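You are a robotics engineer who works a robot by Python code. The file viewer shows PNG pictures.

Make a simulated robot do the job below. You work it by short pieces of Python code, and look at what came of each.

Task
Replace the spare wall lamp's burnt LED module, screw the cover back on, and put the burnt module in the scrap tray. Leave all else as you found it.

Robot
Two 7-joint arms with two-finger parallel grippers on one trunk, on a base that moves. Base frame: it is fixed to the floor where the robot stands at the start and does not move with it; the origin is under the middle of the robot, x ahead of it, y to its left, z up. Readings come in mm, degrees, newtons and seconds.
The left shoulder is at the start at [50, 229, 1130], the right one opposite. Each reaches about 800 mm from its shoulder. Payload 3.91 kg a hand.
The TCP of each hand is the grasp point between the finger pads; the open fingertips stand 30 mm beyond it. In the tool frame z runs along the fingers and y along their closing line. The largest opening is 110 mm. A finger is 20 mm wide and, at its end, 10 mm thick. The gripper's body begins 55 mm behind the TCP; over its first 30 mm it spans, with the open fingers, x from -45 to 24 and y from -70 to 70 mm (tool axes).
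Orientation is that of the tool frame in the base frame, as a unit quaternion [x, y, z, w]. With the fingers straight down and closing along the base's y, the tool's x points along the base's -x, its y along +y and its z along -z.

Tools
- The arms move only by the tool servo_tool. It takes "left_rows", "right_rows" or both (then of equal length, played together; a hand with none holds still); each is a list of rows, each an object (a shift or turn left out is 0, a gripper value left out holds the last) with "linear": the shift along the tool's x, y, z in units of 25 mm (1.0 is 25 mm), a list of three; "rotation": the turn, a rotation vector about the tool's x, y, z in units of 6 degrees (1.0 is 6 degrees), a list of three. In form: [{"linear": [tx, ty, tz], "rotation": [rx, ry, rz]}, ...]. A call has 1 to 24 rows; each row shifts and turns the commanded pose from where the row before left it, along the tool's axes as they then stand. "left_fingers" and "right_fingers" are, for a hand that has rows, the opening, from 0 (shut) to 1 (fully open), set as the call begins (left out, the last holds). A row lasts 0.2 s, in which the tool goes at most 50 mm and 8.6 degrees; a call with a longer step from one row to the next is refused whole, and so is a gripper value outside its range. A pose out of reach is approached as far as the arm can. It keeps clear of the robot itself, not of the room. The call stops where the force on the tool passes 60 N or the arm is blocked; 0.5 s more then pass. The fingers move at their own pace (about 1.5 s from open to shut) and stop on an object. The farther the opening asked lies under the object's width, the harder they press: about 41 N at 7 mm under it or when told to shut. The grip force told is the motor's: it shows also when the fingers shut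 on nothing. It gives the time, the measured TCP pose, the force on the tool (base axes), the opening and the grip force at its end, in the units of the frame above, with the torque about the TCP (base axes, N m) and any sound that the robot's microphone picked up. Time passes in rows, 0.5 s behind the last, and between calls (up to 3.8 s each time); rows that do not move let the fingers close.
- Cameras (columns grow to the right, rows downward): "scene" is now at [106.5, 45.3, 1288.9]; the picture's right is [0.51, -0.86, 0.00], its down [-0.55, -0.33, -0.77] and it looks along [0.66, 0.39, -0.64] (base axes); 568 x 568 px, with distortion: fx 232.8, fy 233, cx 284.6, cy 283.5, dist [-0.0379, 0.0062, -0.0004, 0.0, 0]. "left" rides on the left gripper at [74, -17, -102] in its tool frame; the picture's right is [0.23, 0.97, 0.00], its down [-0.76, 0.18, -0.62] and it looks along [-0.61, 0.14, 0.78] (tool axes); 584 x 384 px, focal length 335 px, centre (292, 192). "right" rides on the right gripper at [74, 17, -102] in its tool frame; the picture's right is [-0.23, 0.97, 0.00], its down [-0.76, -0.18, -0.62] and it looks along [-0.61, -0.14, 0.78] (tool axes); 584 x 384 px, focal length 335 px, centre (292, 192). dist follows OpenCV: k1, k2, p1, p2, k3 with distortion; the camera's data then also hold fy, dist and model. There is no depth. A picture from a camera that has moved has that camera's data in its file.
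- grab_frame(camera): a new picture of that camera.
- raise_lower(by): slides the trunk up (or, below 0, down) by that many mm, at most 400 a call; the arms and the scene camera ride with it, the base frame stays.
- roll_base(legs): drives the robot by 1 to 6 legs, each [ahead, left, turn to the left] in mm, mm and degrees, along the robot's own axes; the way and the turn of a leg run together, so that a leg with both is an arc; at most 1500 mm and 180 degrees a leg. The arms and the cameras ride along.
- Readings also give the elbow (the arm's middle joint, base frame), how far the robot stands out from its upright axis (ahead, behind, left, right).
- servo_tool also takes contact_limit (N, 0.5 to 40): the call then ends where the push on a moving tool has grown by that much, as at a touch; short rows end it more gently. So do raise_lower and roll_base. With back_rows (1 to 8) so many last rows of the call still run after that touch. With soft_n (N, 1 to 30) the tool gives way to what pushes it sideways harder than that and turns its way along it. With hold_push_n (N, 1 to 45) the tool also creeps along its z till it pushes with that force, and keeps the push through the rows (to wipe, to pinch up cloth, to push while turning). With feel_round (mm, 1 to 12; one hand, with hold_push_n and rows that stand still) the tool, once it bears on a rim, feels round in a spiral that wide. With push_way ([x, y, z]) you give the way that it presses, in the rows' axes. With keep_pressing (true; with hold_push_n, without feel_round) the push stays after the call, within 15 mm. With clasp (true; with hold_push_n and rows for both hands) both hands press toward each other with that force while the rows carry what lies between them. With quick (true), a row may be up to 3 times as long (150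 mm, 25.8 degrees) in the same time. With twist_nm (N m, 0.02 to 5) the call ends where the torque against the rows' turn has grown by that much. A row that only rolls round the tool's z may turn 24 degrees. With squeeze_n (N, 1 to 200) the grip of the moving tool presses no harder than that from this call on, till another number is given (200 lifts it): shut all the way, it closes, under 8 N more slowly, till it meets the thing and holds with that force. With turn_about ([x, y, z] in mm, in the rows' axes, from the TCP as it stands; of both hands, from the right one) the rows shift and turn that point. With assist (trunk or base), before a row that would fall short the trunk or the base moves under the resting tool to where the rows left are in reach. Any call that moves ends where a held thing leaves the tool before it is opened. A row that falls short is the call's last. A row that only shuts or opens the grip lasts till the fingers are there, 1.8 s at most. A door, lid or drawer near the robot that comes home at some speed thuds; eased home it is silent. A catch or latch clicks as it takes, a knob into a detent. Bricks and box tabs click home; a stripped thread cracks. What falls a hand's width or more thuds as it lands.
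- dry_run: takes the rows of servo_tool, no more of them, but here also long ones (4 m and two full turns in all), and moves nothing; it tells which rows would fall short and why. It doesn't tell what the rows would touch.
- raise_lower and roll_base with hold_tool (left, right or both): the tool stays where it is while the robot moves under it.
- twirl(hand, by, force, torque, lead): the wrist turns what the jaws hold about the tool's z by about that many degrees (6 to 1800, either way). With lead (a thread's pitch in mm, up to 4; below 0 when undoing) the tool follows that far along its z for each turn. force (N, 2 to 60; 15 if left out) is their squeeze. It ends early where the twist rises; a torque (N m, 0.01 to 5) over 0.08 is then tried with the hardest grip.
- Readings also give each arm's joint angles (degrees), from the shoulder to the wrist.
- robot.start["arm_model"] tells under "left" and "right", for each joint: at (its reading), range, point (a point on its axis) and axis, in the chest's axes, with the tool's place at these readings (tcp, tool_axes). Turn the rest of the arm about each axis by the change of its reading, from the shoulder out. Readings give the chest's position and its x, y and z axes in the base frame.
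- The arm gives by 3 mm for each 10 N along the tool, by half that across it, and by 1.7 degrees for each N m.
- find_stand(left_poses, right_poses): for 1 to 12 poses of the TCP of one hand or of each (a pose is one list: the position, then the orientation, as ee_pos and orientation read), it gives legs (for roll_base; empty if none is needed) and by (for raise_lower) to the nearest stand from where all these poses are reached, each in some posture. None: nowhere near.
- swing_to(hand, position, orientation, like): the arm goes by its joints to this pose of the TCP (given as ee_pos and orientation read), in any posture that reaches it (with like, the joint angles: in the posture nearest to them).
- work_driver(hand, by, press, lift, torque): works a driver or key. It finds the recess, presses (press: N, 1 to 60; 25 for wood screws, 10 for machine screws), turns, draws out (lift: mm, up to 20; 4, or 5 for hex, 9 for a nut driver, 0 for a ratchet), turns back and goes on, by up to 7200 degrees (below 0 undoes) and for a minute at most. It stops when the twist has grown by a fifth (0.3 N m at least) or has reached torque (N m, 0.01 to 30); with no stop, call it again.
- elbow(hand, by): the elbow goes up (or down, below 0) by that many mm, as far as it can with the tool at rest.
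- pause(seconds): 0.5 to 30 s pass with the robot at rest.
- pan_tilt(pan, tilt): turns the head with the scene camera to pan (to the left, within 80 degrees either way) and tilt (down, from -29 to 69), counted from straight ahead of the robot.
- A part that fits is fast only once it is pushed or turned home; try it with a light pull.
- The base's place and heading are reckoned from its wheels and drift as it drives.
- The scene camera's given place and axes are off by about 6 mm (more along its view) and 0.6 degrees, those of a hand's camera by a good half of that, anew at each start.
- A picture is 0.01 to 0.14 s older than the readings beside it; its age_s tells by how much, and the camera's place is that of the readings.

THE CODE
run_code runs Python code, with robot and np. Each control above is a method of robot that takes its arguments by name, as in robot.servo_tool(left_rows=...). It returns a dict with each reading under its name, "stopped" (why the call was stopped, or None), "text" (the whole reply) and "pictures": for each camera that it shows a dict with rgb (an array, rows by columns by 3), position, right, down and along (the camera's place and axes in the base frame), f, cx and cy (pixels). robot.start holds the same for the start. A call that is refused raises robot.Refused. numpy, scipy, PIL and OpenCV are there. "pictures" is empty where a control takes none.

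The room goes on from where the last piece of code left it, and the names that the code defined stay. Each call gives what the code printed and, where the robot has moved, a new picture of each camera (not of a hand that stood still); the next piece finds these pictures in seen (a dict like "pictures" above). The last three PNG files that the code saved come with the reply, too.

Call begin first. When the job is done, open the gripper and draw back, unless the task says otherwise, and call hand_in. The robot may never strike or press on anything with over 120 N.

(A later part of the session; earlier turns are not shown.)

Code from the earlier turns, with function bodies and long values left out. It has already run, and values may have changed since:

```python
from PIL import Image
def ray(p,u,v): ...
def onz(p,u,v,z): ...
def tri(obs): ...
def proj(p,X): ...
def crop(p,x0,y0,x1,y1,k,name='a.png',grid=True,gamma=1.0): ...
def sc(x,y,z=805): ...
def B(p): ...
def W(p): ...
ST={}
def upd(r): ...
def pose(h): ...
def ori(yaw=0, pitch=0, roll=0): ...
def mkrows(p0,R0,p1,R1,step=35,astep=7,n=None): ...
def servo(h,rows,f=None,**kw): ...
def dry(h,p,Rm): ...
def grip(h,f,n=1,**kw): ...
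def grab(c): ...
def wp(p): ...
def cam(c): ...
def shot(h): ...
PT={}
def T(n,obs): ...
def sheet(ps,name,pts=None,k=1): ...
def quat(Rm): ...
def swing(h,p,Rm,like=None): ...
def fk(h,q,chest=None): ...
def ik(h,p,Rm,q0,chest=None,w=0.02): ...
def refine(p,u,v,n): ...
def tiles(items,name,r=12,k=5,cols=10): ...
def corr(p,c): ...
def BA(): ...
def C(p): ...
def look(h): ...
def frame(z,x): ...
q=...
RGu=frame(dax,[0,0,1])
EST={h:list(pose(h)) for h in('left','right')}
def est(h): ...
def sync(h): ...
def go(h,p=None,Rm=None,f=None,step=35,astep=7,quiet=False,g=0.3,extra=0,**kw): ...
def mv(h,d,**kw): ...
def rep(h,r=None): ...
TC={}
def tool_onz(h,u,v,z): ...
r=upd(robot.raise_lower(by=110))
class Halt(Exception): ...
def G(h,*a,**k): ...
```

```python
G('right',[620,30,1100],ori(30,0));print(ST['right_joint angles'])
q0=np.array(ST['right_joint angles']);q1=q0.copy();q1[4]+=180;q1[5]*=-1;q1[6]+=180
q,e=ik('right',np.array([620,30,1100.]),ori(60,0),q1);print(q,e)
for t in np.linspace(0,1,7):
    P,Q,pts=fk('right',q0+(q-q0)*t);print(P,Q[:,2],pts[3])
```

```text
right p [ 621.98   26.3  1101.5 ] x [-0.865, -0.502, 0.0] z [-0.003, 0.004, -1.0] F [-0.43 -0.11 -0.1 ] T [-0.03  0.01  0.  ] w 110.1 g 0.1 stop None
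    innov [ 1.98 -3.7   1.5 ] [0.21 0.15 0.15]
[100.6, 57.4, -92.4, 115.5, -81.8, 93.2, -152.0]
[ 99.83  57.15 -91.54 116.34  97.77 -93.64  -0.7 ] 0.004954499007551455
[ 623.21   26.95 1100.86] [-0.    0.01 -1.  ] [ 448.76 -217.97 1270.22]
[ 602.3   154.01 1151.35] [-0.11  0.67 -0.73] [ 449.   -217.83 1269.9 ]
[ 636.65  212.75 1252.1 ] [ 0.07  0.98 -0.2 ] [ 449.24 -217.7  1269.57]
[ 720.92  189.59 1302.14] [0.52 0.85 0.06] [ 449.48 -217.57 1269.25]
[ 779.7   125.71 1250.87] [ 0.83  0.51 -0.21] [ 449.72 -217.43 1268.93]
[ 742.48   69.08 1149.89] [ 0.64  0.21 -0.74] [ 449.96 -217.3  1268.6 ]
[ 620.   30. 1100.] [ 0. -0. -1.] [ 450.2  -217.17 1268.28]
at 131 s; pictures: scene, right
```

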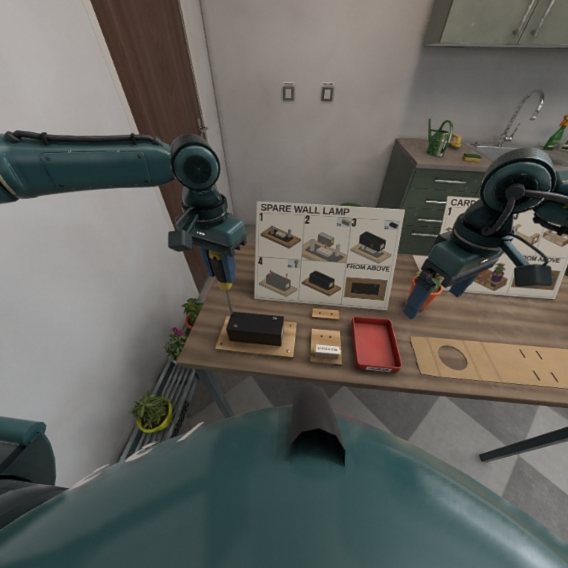

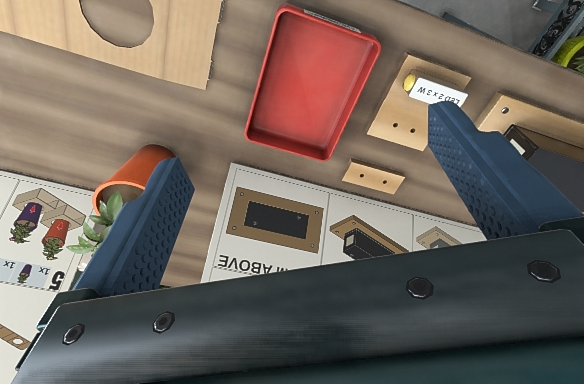

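```python
qm=q0+(q-q0)*0.6
P,Q,_=fk('right',qm)
swing('right',P,Q,qm)
swing('right',[620,30,1100],ori(60,0),q);sync('right')
```

```text
right p [ 764.98  152.64 1283.5 ] x [0.502, -0.535, 0.68] z [0.754, 0.656, -0.041] F [ 0.23  0.56 -0.1 ] T [0.04 0.02 0.02] w 110.1 g 0.0 stop None
[97.7, 57.3, -90.6, 116.2, 24.0, -18.8, -60.7] [ 450.96 -218.69 1268.8 ]
right p [ 619.43   30.54 1099.9 ] x [-0.506, -0.863, 0.0] z [-0.003, 0.001, -1.0] F [-0.17  0.14  0.3 ] T [ 0.02  0.03 -0.01] w 110.1 g 0.1 stop None
[96.4, 57.3, -89.0, 116.7, 96.0, -94.1, -0.1] [ 449.77 -219.96 1264.  ]
at 136 s; pictures: scene, right
```

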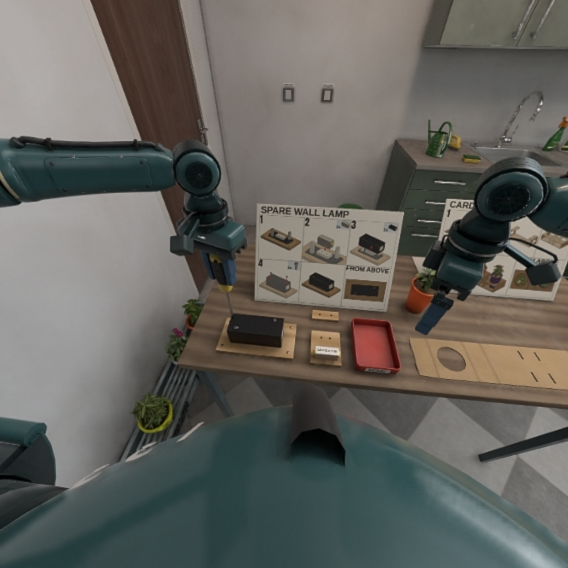

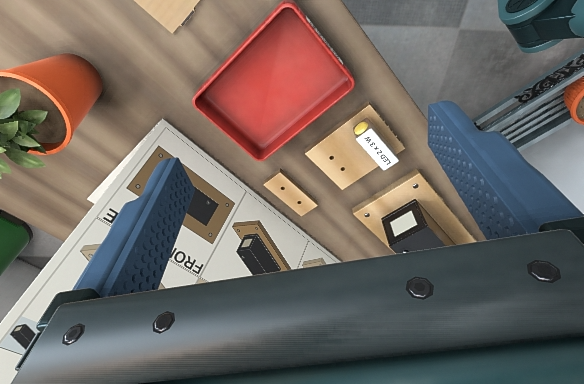

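```python
assert ST['right_joint angles'][5]<0
G('right',[660,150,1050],ori(70,10),quiet=True)
G('right',[680,290,990],ori(90,40),quiet=True)
G('right',[680,335,950],ori(90,40));print(ST['right_joint angles'])
G('left',[663.4,426.1,1075],ori(0,0))
def both():
    l=look('left');r=look('right');return l,r
l,r_=both()
q=proj(r_,PT['sL']);print(q,proj(l,PT['sL']))
crop(r_,q[0]-40,q[1]-25,q[0]+40,q[1]+60,9,'a.png');crop(l,260,20,330,90,9,'b.png')
```

```text
right p [678.32 334.47 949.9 ] x [0.003, -0.765, -0.644] z [-0.006, 0.644, -0.765] F [-0.38  0.6  -0.5 ] T [ 0.01  0.02 -0.01] w 110.1 g 0.1 stop None
    innov [-1.68 -0.53 -0.1 ] [0.06 0.14 0.37]
[67.7, 19.8, -86.9, 86.1, 89.7, -48.3, -32.2]
left p [ 663.81  427.5  1075.5 ] x [-1.0, 0.0, 0.006] z [-0.006, 0.005, -1.0] F [ 1.01 -0.53 -0.8 ] T [-0.04 -0.01 -0.03] w 32.7 g 41.1 stop None
    innov [0.41 1.4  0.5 ] [ 0.26  0.32 -0.01]
[330.02 134.66] [291.62  43.11]
at 141 s; pictures: scene, right, left, a.png, b.png
```

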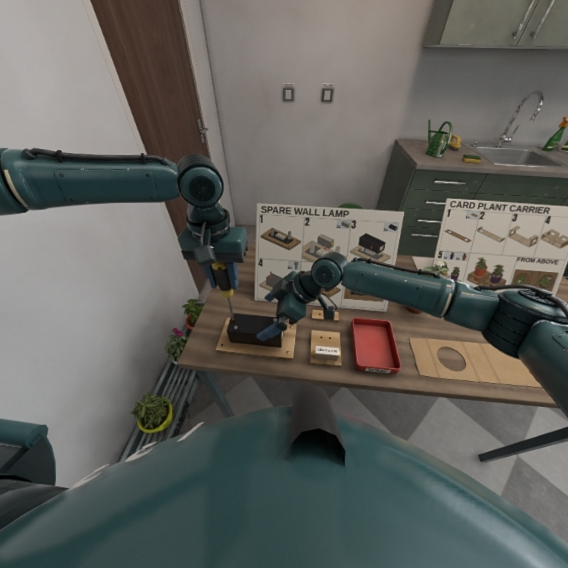

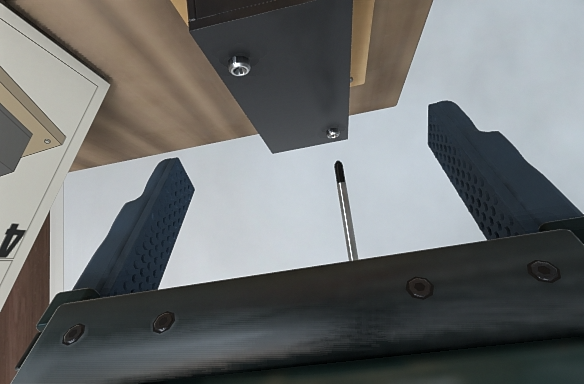

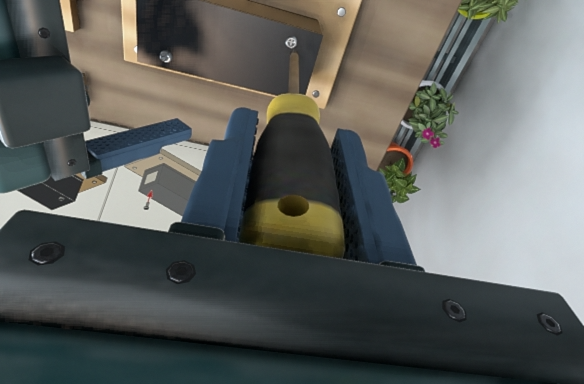

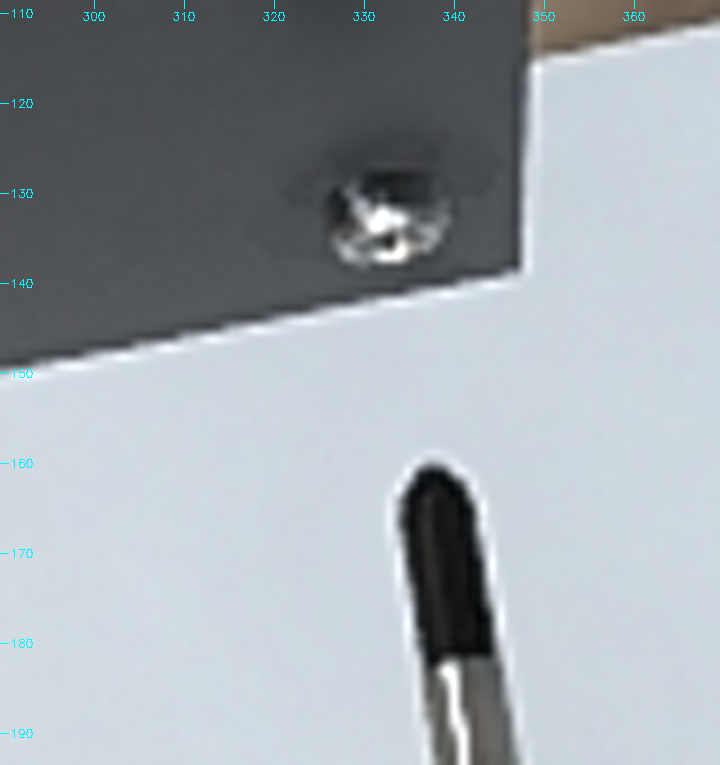

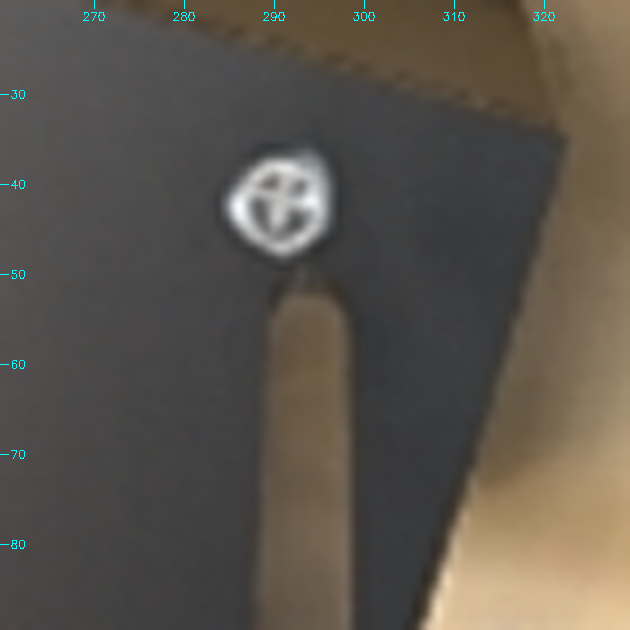

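```python
def gap(l,r_,tl,tr,sl,sr):
    t,e1=tri([(l,*tl),(r_,*tr)]);s_,e2=tri([(l,*sl),(r_,*sr)]);print('tip',t,e1,'screw',s_,e2,'tip-screw',t-s_)
    print('tip in tool',l['R'].T@(t-l['tcp']));return t-s_
d=gap(l,r_,(294.2,50.5),(337.5,160.2),(290.6,42.3),(332.7,134.8))
mv('left',[-d[0],-d[1],5-d[2]],step=5,g=0.1)
def inspect(X,k=9):
    l,r_=both();q=proj(r_,X)
    crop(r_,q[0]-35,q[1]-25,q[0]+35,q[1]+45,k,'a.png');crop(l,260,20,330,90,k,'b.png')
    Image.fromarray(np.hstack([np.array(Image.open('a.png'))[:69*k],np.array(Image.open('b.png'))[:69*k]])).save('a.png')
    import os;os.remove('b.png')
    return l,r_
l,r_=inspect(PT['sL'])
```

```text
tip [662.57 427.94 914.32] [0.9, 0.9] screw [662.23 425.06 897.  ] [0.6, 0.6] tip-screw [ 0.34  2.88 17.32]
tip in tool [  0.35  -0.31 161.18]
left p [ 663.16  424.06 1063.7 ] x [-1.0, 0.0, 0.004] z [-0.004, 0.002, -1.0] F [-0.24 -0.15 -0.8 ] T [0.01 0.01 0.01] w 32.7 g 41.6 stop None
    innov [-0.02  0.42  0.87] [ 0.06  0.12 -0.01]
at 142 s; pictures: scene, left, a.png
```

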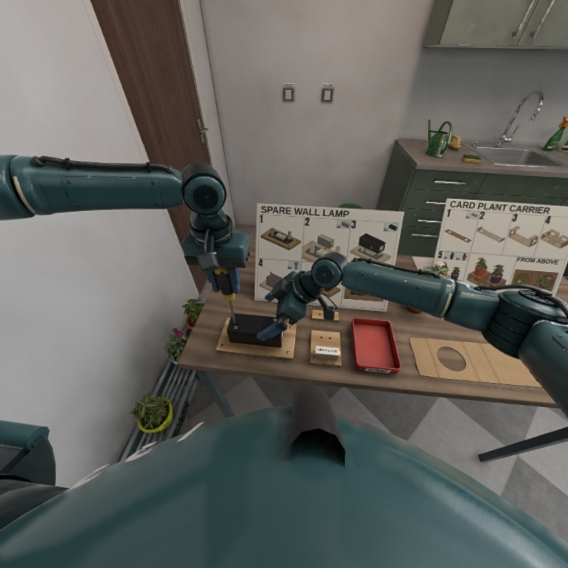

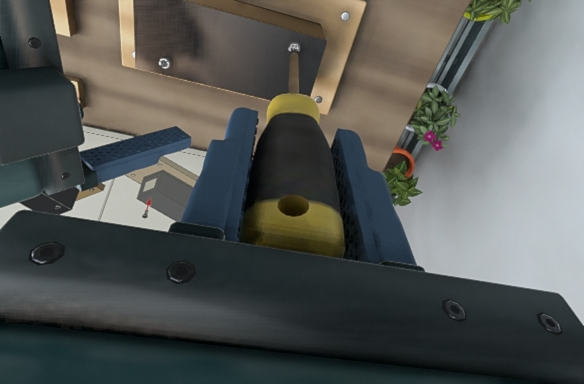

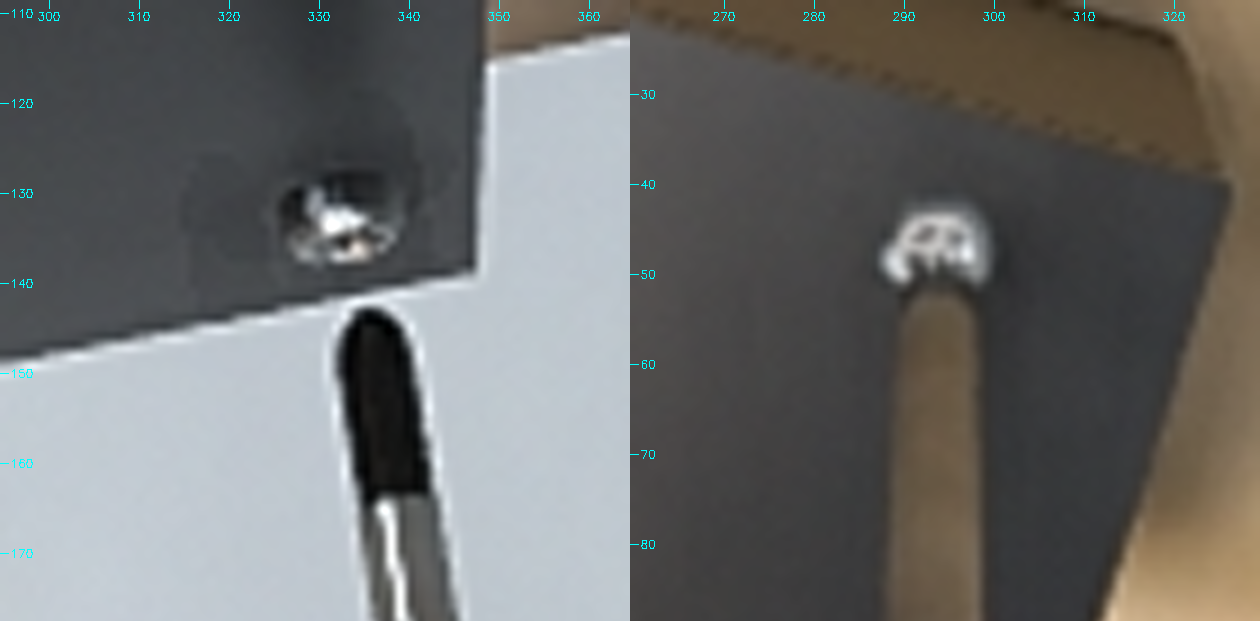

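```python
mv('left',[0.8,0,0],g=0.1)
AIM_L=est('left')
r=upd(robot.work_driver(hand='left',by=-1440,press=10,lift=4));sync('left');rep('left',r);print(ST['time'],ST['left_joint angles'])
l,r_=inspect(PT['sL'])
```

```text
left p [ 663.26  424.04 1063.7 ] x [-1.0, 0.0, 0.004] z [-0.004, 0.002, -1.0] F [ 0.   0.  -0.7] T [-0.   -0.02  0.  ] w 32.7 g 41.0 stop None
    innov [-0.72  0.36  0.79] [ 0.05  0.11 -0.01]
left p [ 661.05  426.57 1064.1 ] x [-0.264, -0.965, -0.001] z [0.002, 0.001, -1.0] F [-0.1   0.02 -0.6 ] T [-0.01 -0.01 -0.02] w 32.7 g 41.1 stop None
    ['turned: -533.0']
204.3 [75.7, 40.7, -70.1, 106.2, 82.2, -102.9, 137.5]
at 204 s; pictures: scene, left, a.png
```

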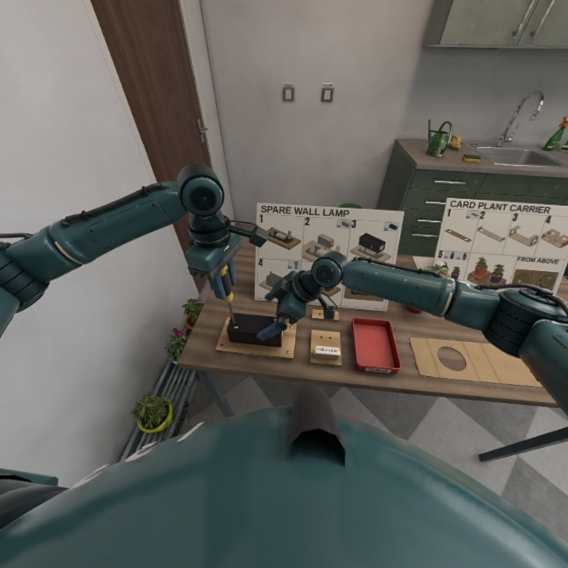

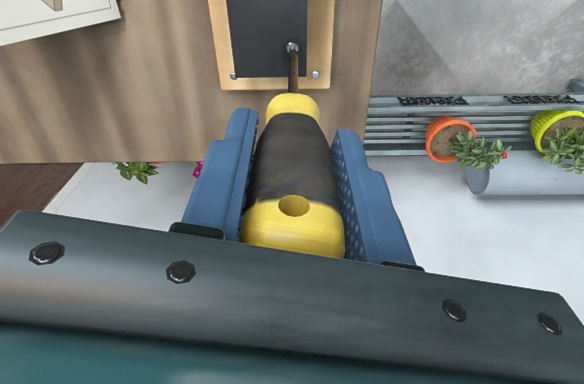

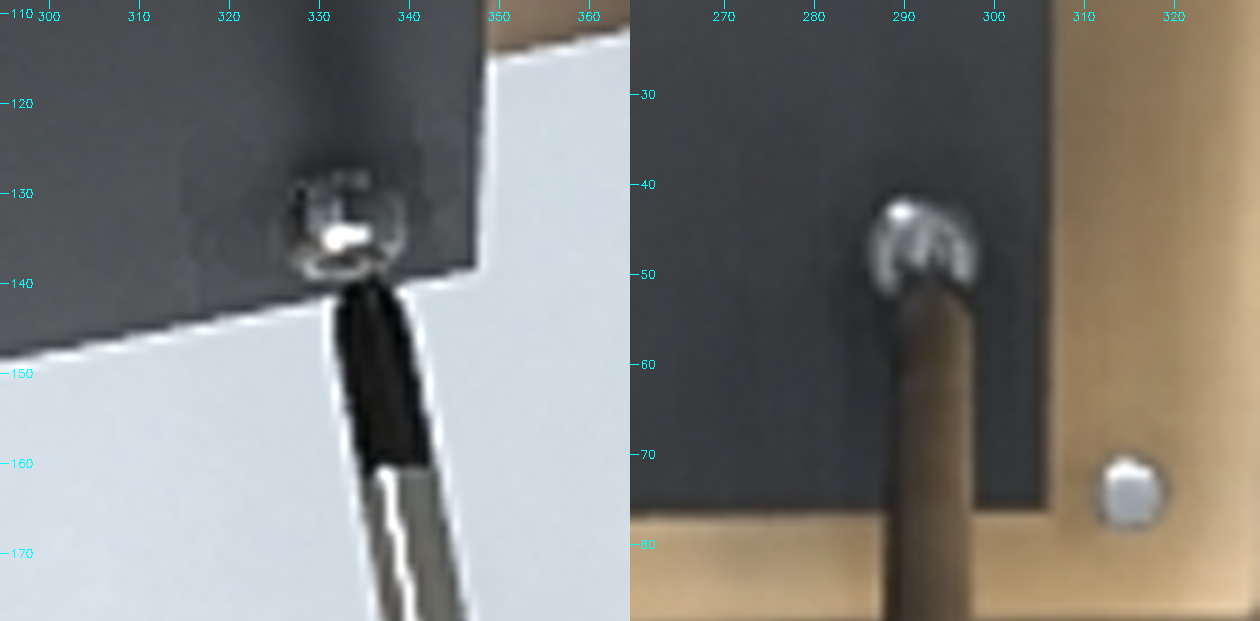

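```python
import time
t0=time.time()
print(r['text'])
mv('left',[0,0,2],g=0.1,quiet=True)
r=upd(robot.work_driver(hand='left',by=-1440,press=10,lift=4));sync('left');rep('left',r);print(ST['time'],ST['left_joint angles'])
l,r_=inspect(PT['sL']);print(time.time()-t0)
```

```text
time: 204.3
left_ee_pos: [555.0, 557.6, 1064.1]
left_orientation: [-0.688, 0.725, 0.0, 0.001]
left_force: [-0.1, 0.0, -0.6]
left_torque: [-0.01, -0.01, -0.02]
left_width: 32.7
left_gripper_force: 41.1
left_joint angles: [75.7, 40.7, -70.1, 106.2, 82.2, -102.9, 137.5]
left_elbow: [355.1, 773.4, 1189.2]
right_ee_pos: [591.7, 471.6, 950.2]
right_orientation: [0.733, -0.588, -0.268, -0.213]
right_force: [-0.1, -0.6, -0.5]
right_torque: [0.05, 0.0, -0.03]
right_width: 110.1
right_gripper_force: 0.0
right_joint angles: [68.0, 19.9, -87.0, 86.2, 89.8, -48.3, -32.0]
right_elbow: [546.1, 61.5, 1133.6]
trunk travel left (down, up): [-464.0, 39.0]
robot x, y, heading: [156.3, 303.4, 12.3]
stands out: [531.0, 295.0, 485.0, 376.0]
chest position: [158.9, 302.1, 1243.4]
chest axes: [[0.9773, 0.212, 0.0], [-0.212, 0.9773, 0.0], [0.0, 0.0, 1.0]]
head pan, tilt: [4.9, 45.0]
turned: -533.0
left p [ 662.    427.18 1065.1 ] x [-0.188, -0.982, -0.004] z [0.005, 0.003, -1.0] F [ 0.8  -0.07 -1.1 ] T [-0.01  0.    0.01] w 32.6 g 40.8 stop None
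    ['turned: -181.0']
252.1 [63.6, 35.8, -54.1, 106.4, 73.4, -113.8, 139.5]
52.973665952682495
at 252 s; pictures: scene, left, a.png
```

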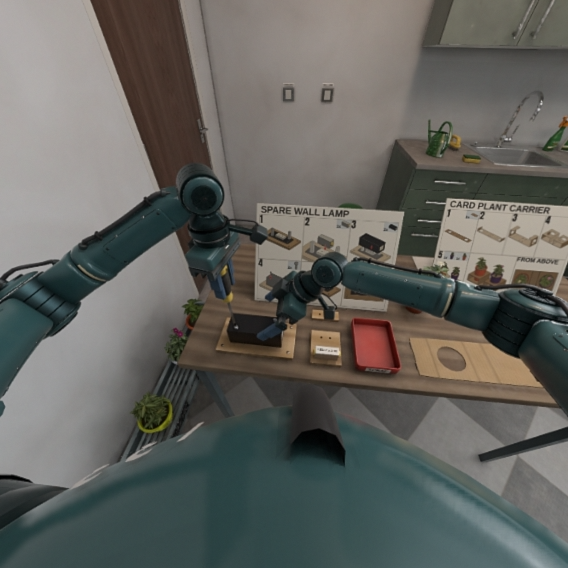

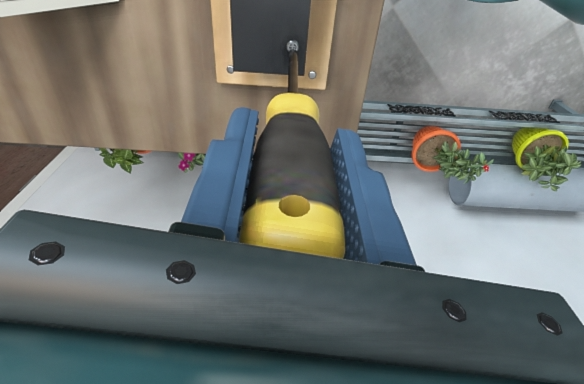

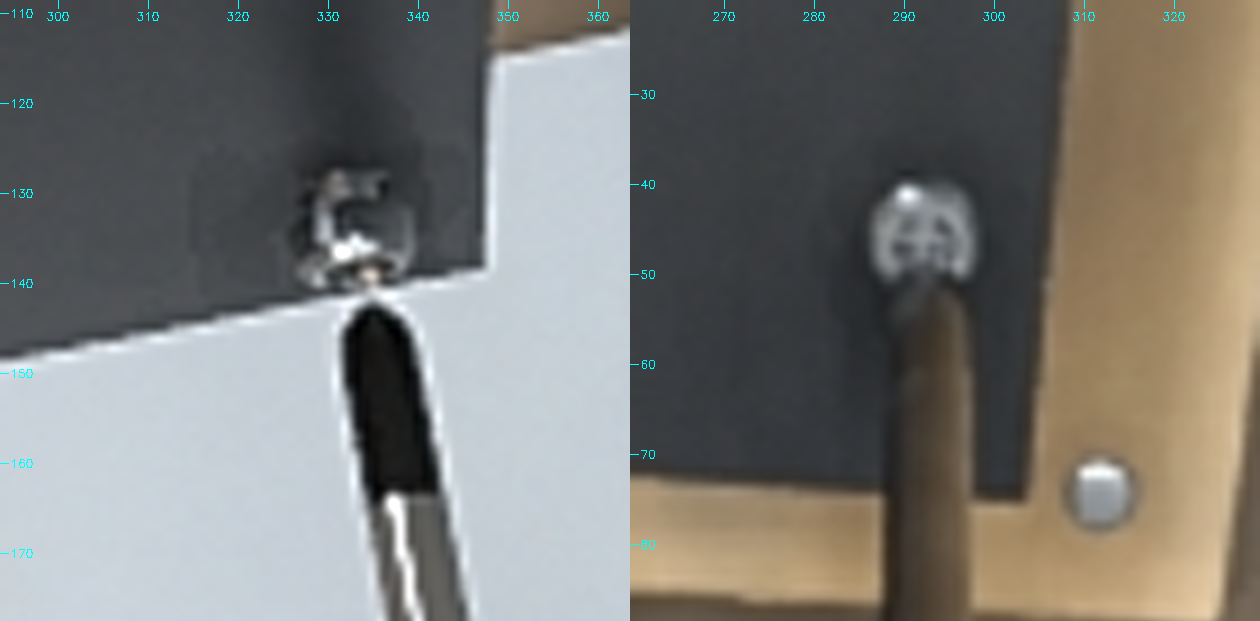

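```python
G('right',[700,238,950],ori(90,40),quiet=True)
mv('left',[0,0,25],quiet=True)
r=upd(robot.elbow(hand='left',by=120));sync('left');print(ST['left_joint angles'])
dS=PT['sR']-PT['sL'];dS[2]=0
G('left',AIM_L[0]+dS+[0,0,25],ori(0,0),quiet=True)
G('left',AIM_L[0]+dS+[0,0,4],ori(0,0),step=8);print(ST['left_joint angles'])
l,r_=inspect(PT['sR'])
```

```text
[97.5, 42.6, -92.2, 105.8, 95.8, -91.3, 142.4]
left p [ 697.03  327.32 1068.1 ] x [-1.0, -0.002, 0.0] z [-0.0, -0.004, -1.0] F [ 0.63  0.07 -1.4 ] T [-0.04 -0.02  0.03] w 32.6 g 41.3 stop None
    innov [-0.18  0.34  1.11] [-0.23  0.02  0.1 ]
[93.7, 23.7, -91.3, 90.3, 93.6, -90.1, 66.7]
at 259 s; pictures: scene, right, left, a.png
```

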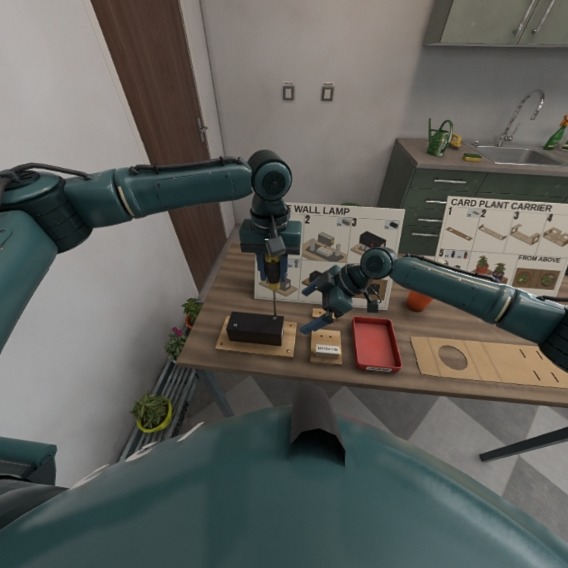

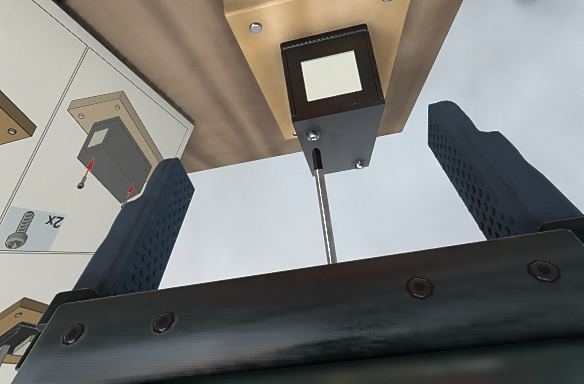

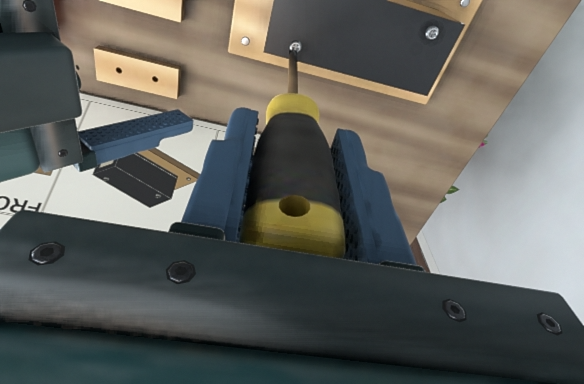

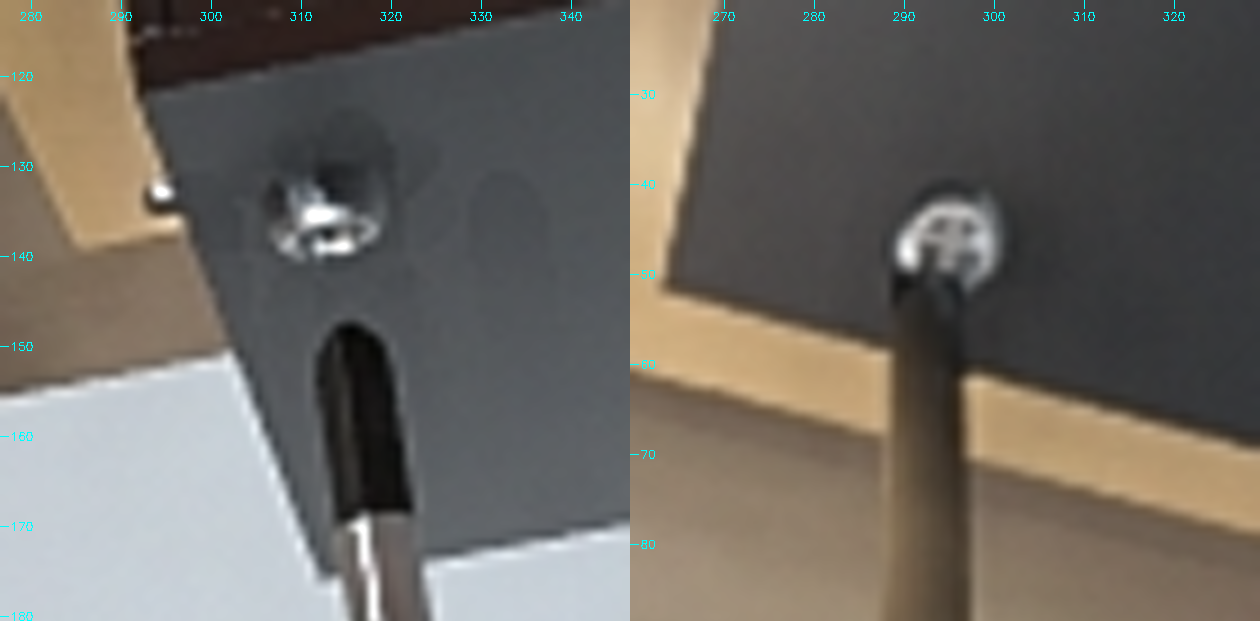

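```python
d=gap(l,r_,(292.6,49.3),(315.3,147.3),(295,46.3),(312.8,137.2))
mv('left',[-d[0],-d[1],5-d[2]],step=5,g=0.1)
AIM_R=est('left')
r=upd(robot.work_driver(hand='left',by=-720,press=10,lift=4));sync('left');rep('left',r);print(ST['time'],ST['left_joint angles'])
l,r_=inspect(PT['sR'])
```

```text
tip [696.16 326.23 905.24] [0.3, 0.3] screw [696.28 328.05 897.06] [0.2, 0.2] tip-screw [-0.11 -1.82  8.18]
tip in tool [  0.8   -0.44 162.87]
left p [ 696.47  326.63 1064.1 ] x [-1.0, 0.0, 0.006] z [-0.006, 0.005, -1.0] F [ 0.39 -0.09 -0.2 ] T [-0.03  0.03  0.01] w 32.6 g 40.9 stop None
    innov [-0.8  -2.28 -0.05] [ 0.33  0.31 -0.04]
left p [ 694.8   329.76 1062.6 ] x [-0.273, -0.962, -0.006] z [0.001, 0.005, -1.0] F [-0.36 -0.23 -0.8 ] T [ 0.    0.01 -0.02] w 32.5 g 40.8 stop None
    ['turned: -161.0']
313.7 [74.9, 20.8, -66.7, 91.1, 75.4, -107.7, 139.3]
at 314 s; pictures: scene, left, a.png
```

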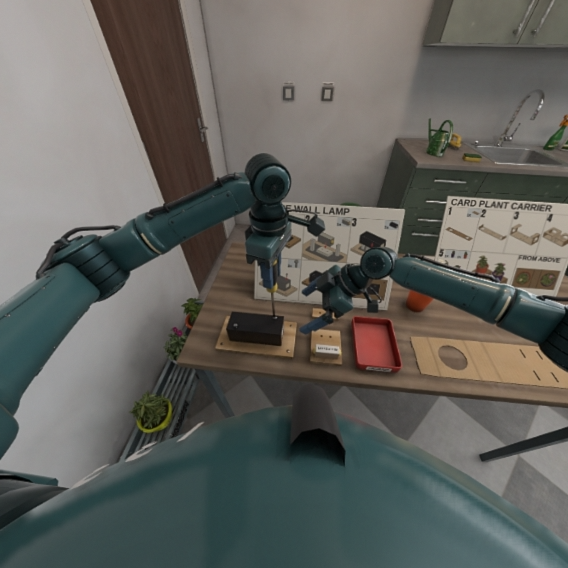

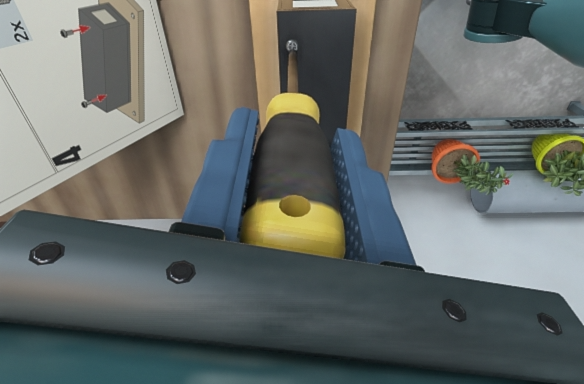

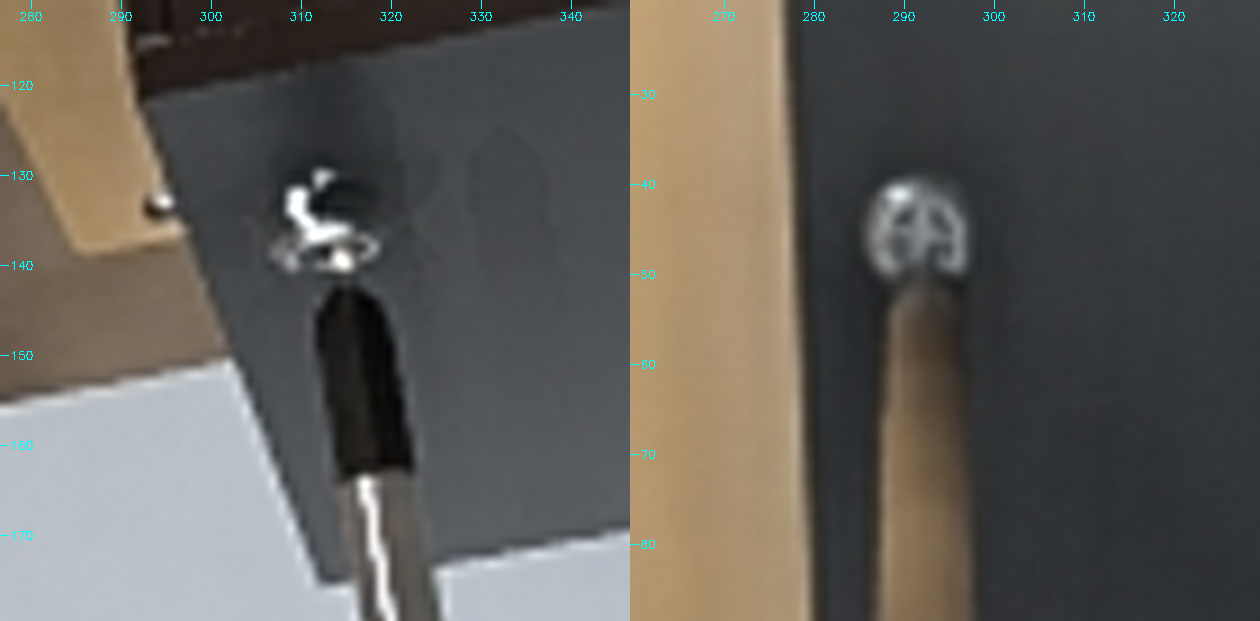

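```python
mv('left',[0,0,2],g=0.1,quiet=True)
r=upd(robot.elbow(hand='left',by=60));sync('left');print(ST['left_joint angles'])
l,r_=inspect(PT['sR']);Image.open('a.png').save('c.png')
r=upd(robot.work_driver(hand='left',by=-720,press=10,lift=4));sync('left');rep('left',r);print(ST['time'],ST['left_joint angles'])
l,r_=inspect(PT['sR'])
```

```text
[89.3, 23.8, -84.7, 90.9, 89.3, -95.2, 141.2]
left p [ 695.99  330.52 1063.5 ] x [-0.207, -0.978, -0.003] z [0.001, 0.003, -1.0] F [-0.6  -0.38 -1.1 ] T [ 0.01 -0.02  0.  ] w 32.5 g 40.9 stop None
    ['turned: -181.0']
366.8 [67.1, 16.7, -55.9, 90.9, 65.9, -115.6, 140.0]
at 367 s; pictures: scene, left, c.png, a.png
```

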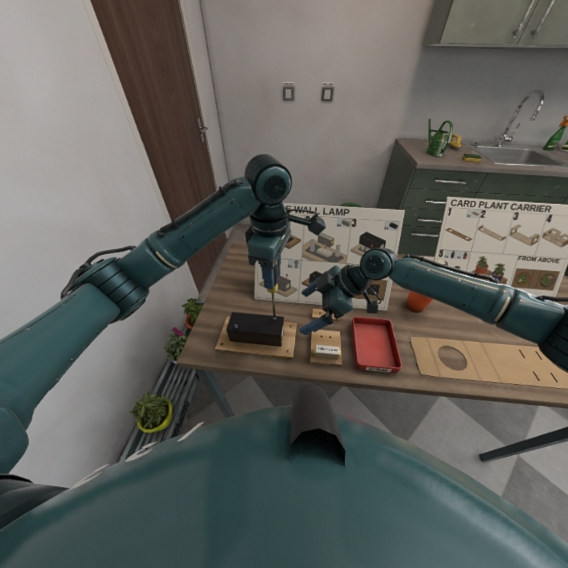

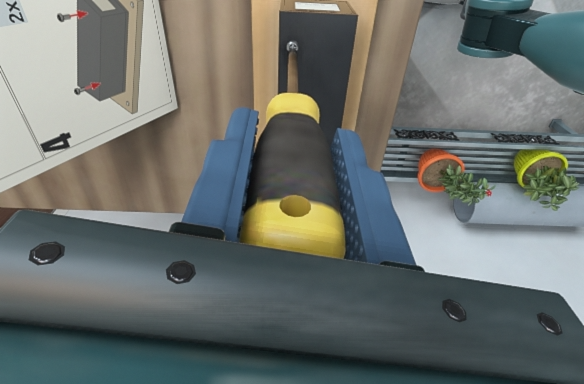

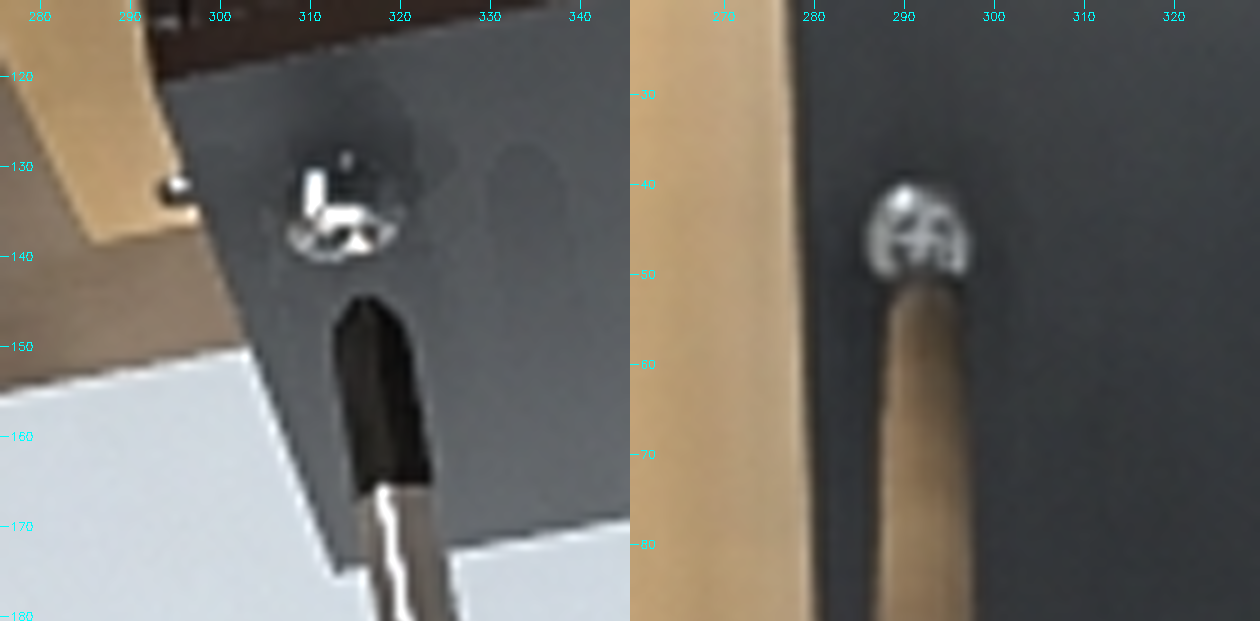

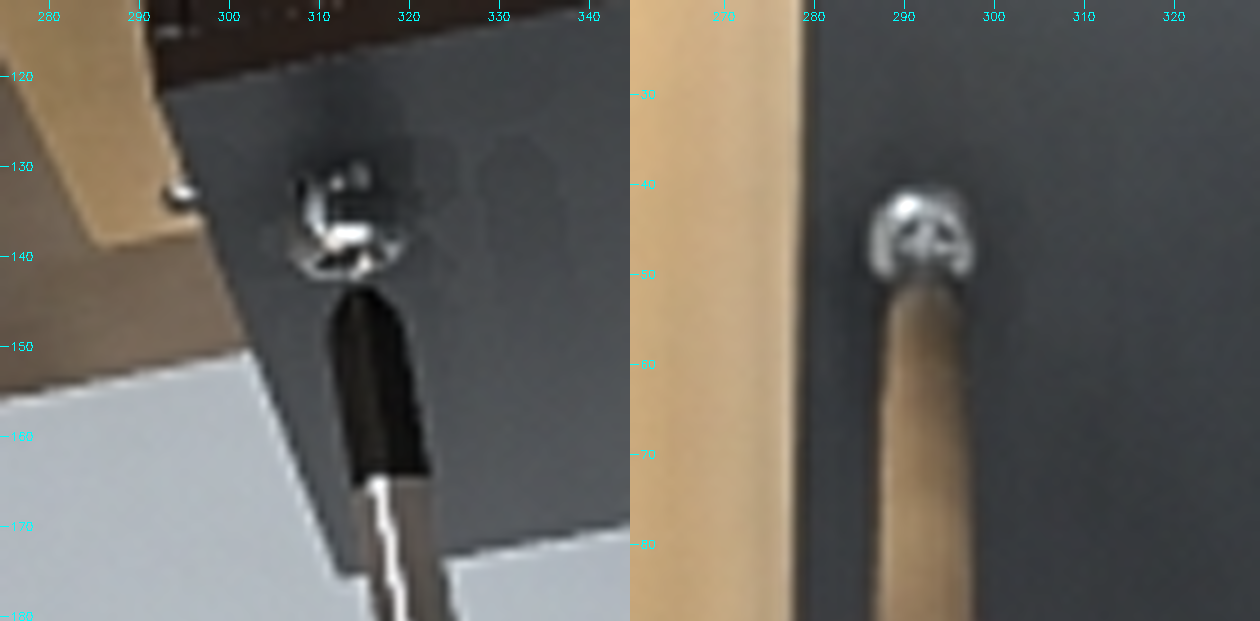

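```python
mv('left',[0,0,30],quiet=True)
r=upd(robot.elbow(hand='left',by=100));sync('left')
G('left',[640,600,1090],ori(-20,0),quiet=True)
G('right',[696.5,300,980],ori(90,0),f=0.22,quiet=True)
G('right',[696.5,329,933],ori(90,0),step=15)
YV=[]
for yaw in(90,30,-30,-70,30,150):
    G('right',[696.5,329,933],ori(yaw,0),quiet=True,astep=8,g=0.15)
    p=look('right');YV.append(p);print(yaw,p['tcp'],p['R'][:,2],proj(p,PT['sR']+[0,0,1.4]))
print(proj(TC['right'],[0,0,35]),ST['right_joint angles'])
tiles([(p,290,133,str(i)) for i,p in enumerate(YV)],'a.png',r=25,k=8,cols=3)
```

```text
right p [694.97 328.69 933.3 ] x [0.001, -1.0, 0.0] z [0.0, 0.0, -1.0] F [ 0.83 -0.9  -0.3 ] T [ 0.03 -0.01  0.03] w 23.7 g 0.0 stop None
    innov [-1.53 -0.31  0.3 ] [0.   0.   0.04]
90 [696.29 328.61 932.2 ] [ 0. -0. -1.] [300.47 141.12]
30 [695.99 328.68 932.2 ] [ 0.   -0.01 -1.  ] [300.82 142.42]
-30 [695.78 328.62 932.7 ] [ 0.   -0.01 -1.  ] [300.55 139.04]
-70 [696.42 328.28 932.6 ] [ 0.  0. -1.] [298.64 138.49]
30 [695.92 328.8  932.  ] [ 0.  0. -1.] [300.9  142.56]
150 [695.91 328.29 933.4 ] [ 0.  0. -1.] [299.45 143.01]
[299.41 143.19] [81.2, -1.6, -98.3, 66.5, 85.1, -79.1, -81.0]
at 387 s; pictures: scene, right, left, a.png
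```

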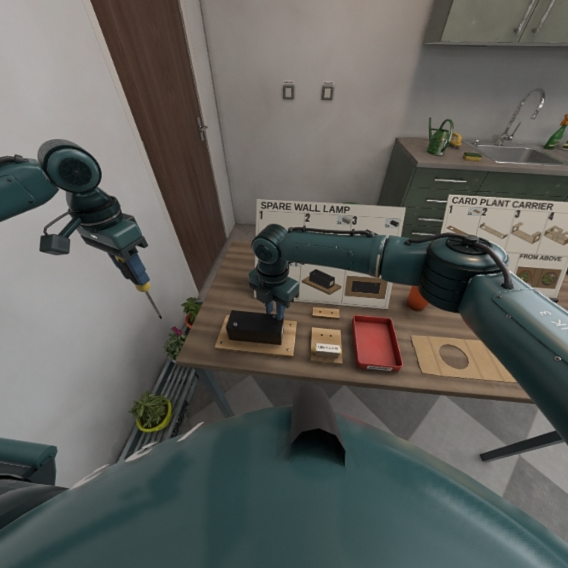

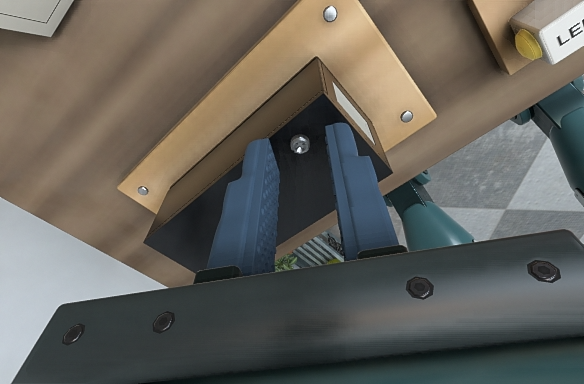

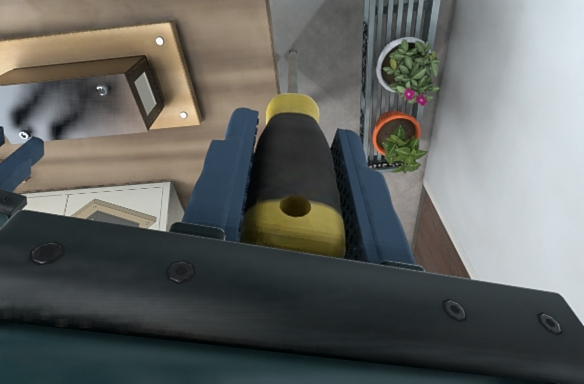

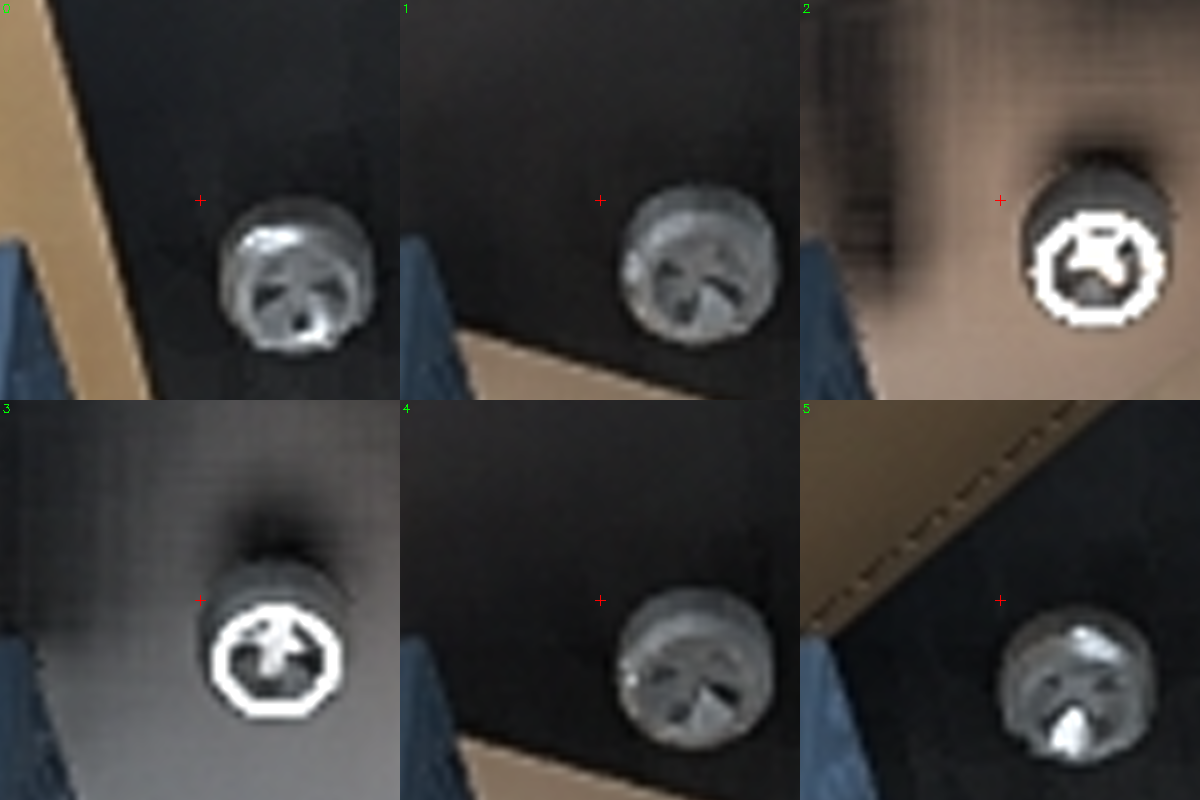

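```python
px=[(302.1,144.6),(302.4,143.4),(302.3,141.5),(299.5,140.6),(302.1,143.8),(299.6,145.9)]
offs=[]
for p,uv in zip(YV,px):
    o=p['R']@tool_onz('right',*uv,35);offs.append(o);print(o)
o=np.mean(offs,0)
G('right',est('right')[0]+[o[0],o[1],0],ori(0,0),astep=8,g=0.1)
r=go('right',est('right')[0]+[0,0,-14],step=0.6,contact_limit=3)
p=look('right');crop(p,250,100,350,180,8,'a.png')
```

```text
[ -0.96   1.02 -35.  ]
[ -0.26   1.17 -35.01]
[  0.35   1.4  -35.01]
[ -0.08   1.42 -35.  ]
[ -0.01   1.45 -34.99]
[ -1.14   0.92 -35.  ]
right p [697.25 329.73 934.4 ] x [-1.0, 0.002, -0.002] z [0.002, -0.002, -1.0] F [-0.67 -0.26  0.6 ] T [ 0.01 -0.03  0.04] w 23.7 g 0.1 stop None
    innov [ 1.19 -0.39  1.34] [-0.13 -0.1  -0.13]
right p [695.11 329.79 922.1 ] x [-1.0, -0.004, 0.0] z [-0.0, -0.002, -1.0] F [-0.26 -0.25  0.2 ] T [0.   0.01 0.01] w 23.7 g 0.1 stop stopped in row 24 (right hand): the force on the tool changed by as much as was asked; the commanded pose now lies on the row's line, as far along as the tool got
    ["stopped in row 24 (right hand): the force on the tool changed by as much as was asked; the commanded pose now lies on the row's line, as far along as the tool got"]
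    innov [-1.07 -0.29  2.91] [-0.1   0.02  0.23]
at 397 s; pictures: scene, right, a.png
```

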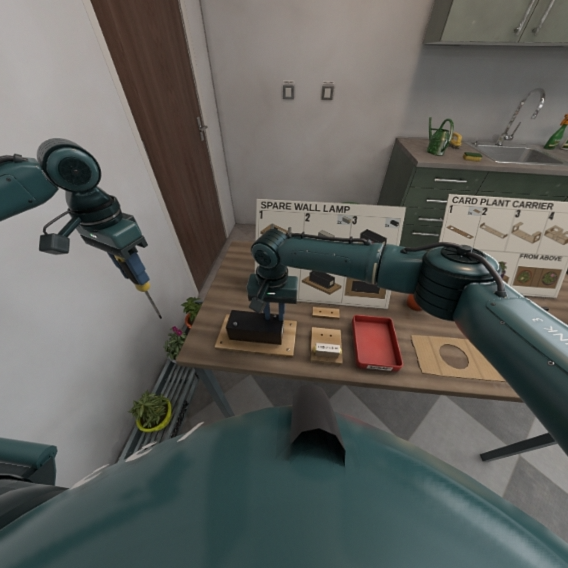

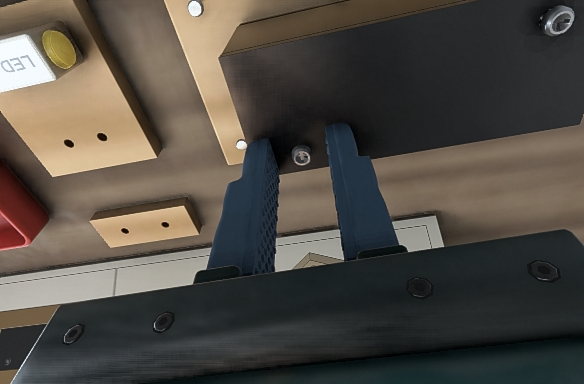

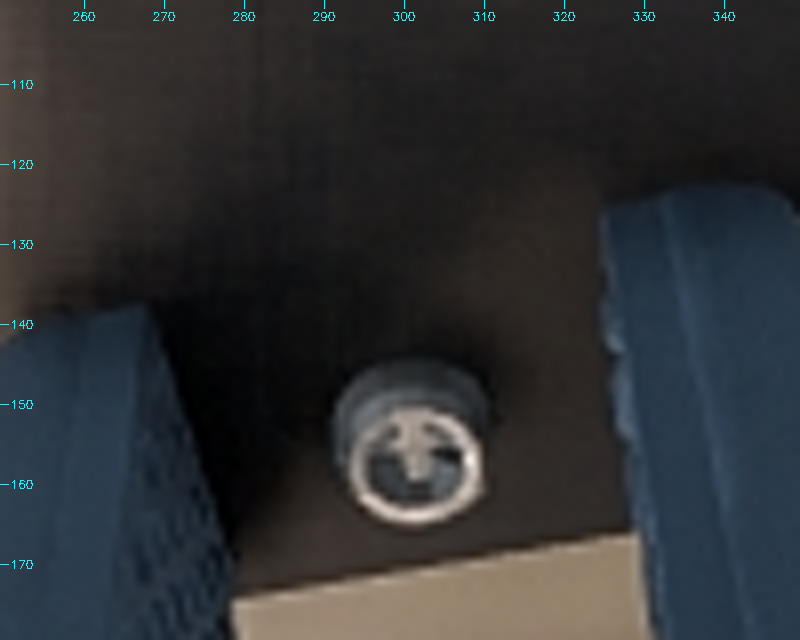

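```python
o=tool_onz('right',301.5,157.5,25);print(o)
EST['right'][0][:]=[696.1,330.0,921.7]
ow=est('right')[1]@o
mv('right',[ow[0],ow[1],1.3],g=0.0,f=0.16)
TW_R=est('right')
p=look('right');crop(p,250,100,350,180,6,'a.png')
r=upd(robot.twirl(hand='right',by=-720,force=12,lead=-0.8));rep('right',r);print(ST['time'],ST['right_joint angles']);sync('right')
p=look('right');crop(p,250,100,350,180,6,'b.png')
```

```text
[-1.68  0.41 25.  ]
right p [697.6  329.45 923.2 ] x [-1.0, -0.004, 0.0] z [-0.0, -0.002, -1.0] F [-0.11  0.43 -0.9 ] T [-0.02 -0.01  0.  ] w 17.6 g 0.1 stop None
    innov [-0.17 -0.91  0.2 ] [0. 0. 0.]
right p [696.13 329.77 924.6 ] x [1.0, 0.014, -0.002] z [-0.002, 0.002, -1.0] F [ 0.96 -0.31  0.4 ] T [ 0.03  0.03 -0.01] w 15.0 g 0.0 stop None
    ['fingers rolled: -720.0', 'strokes: 5']
442.3 [67.2, -2.3, -78.0, 66.0, 64.1, -91.7, -115.3]
at 442 s; pictures: scene, right, a.png, b.png
```

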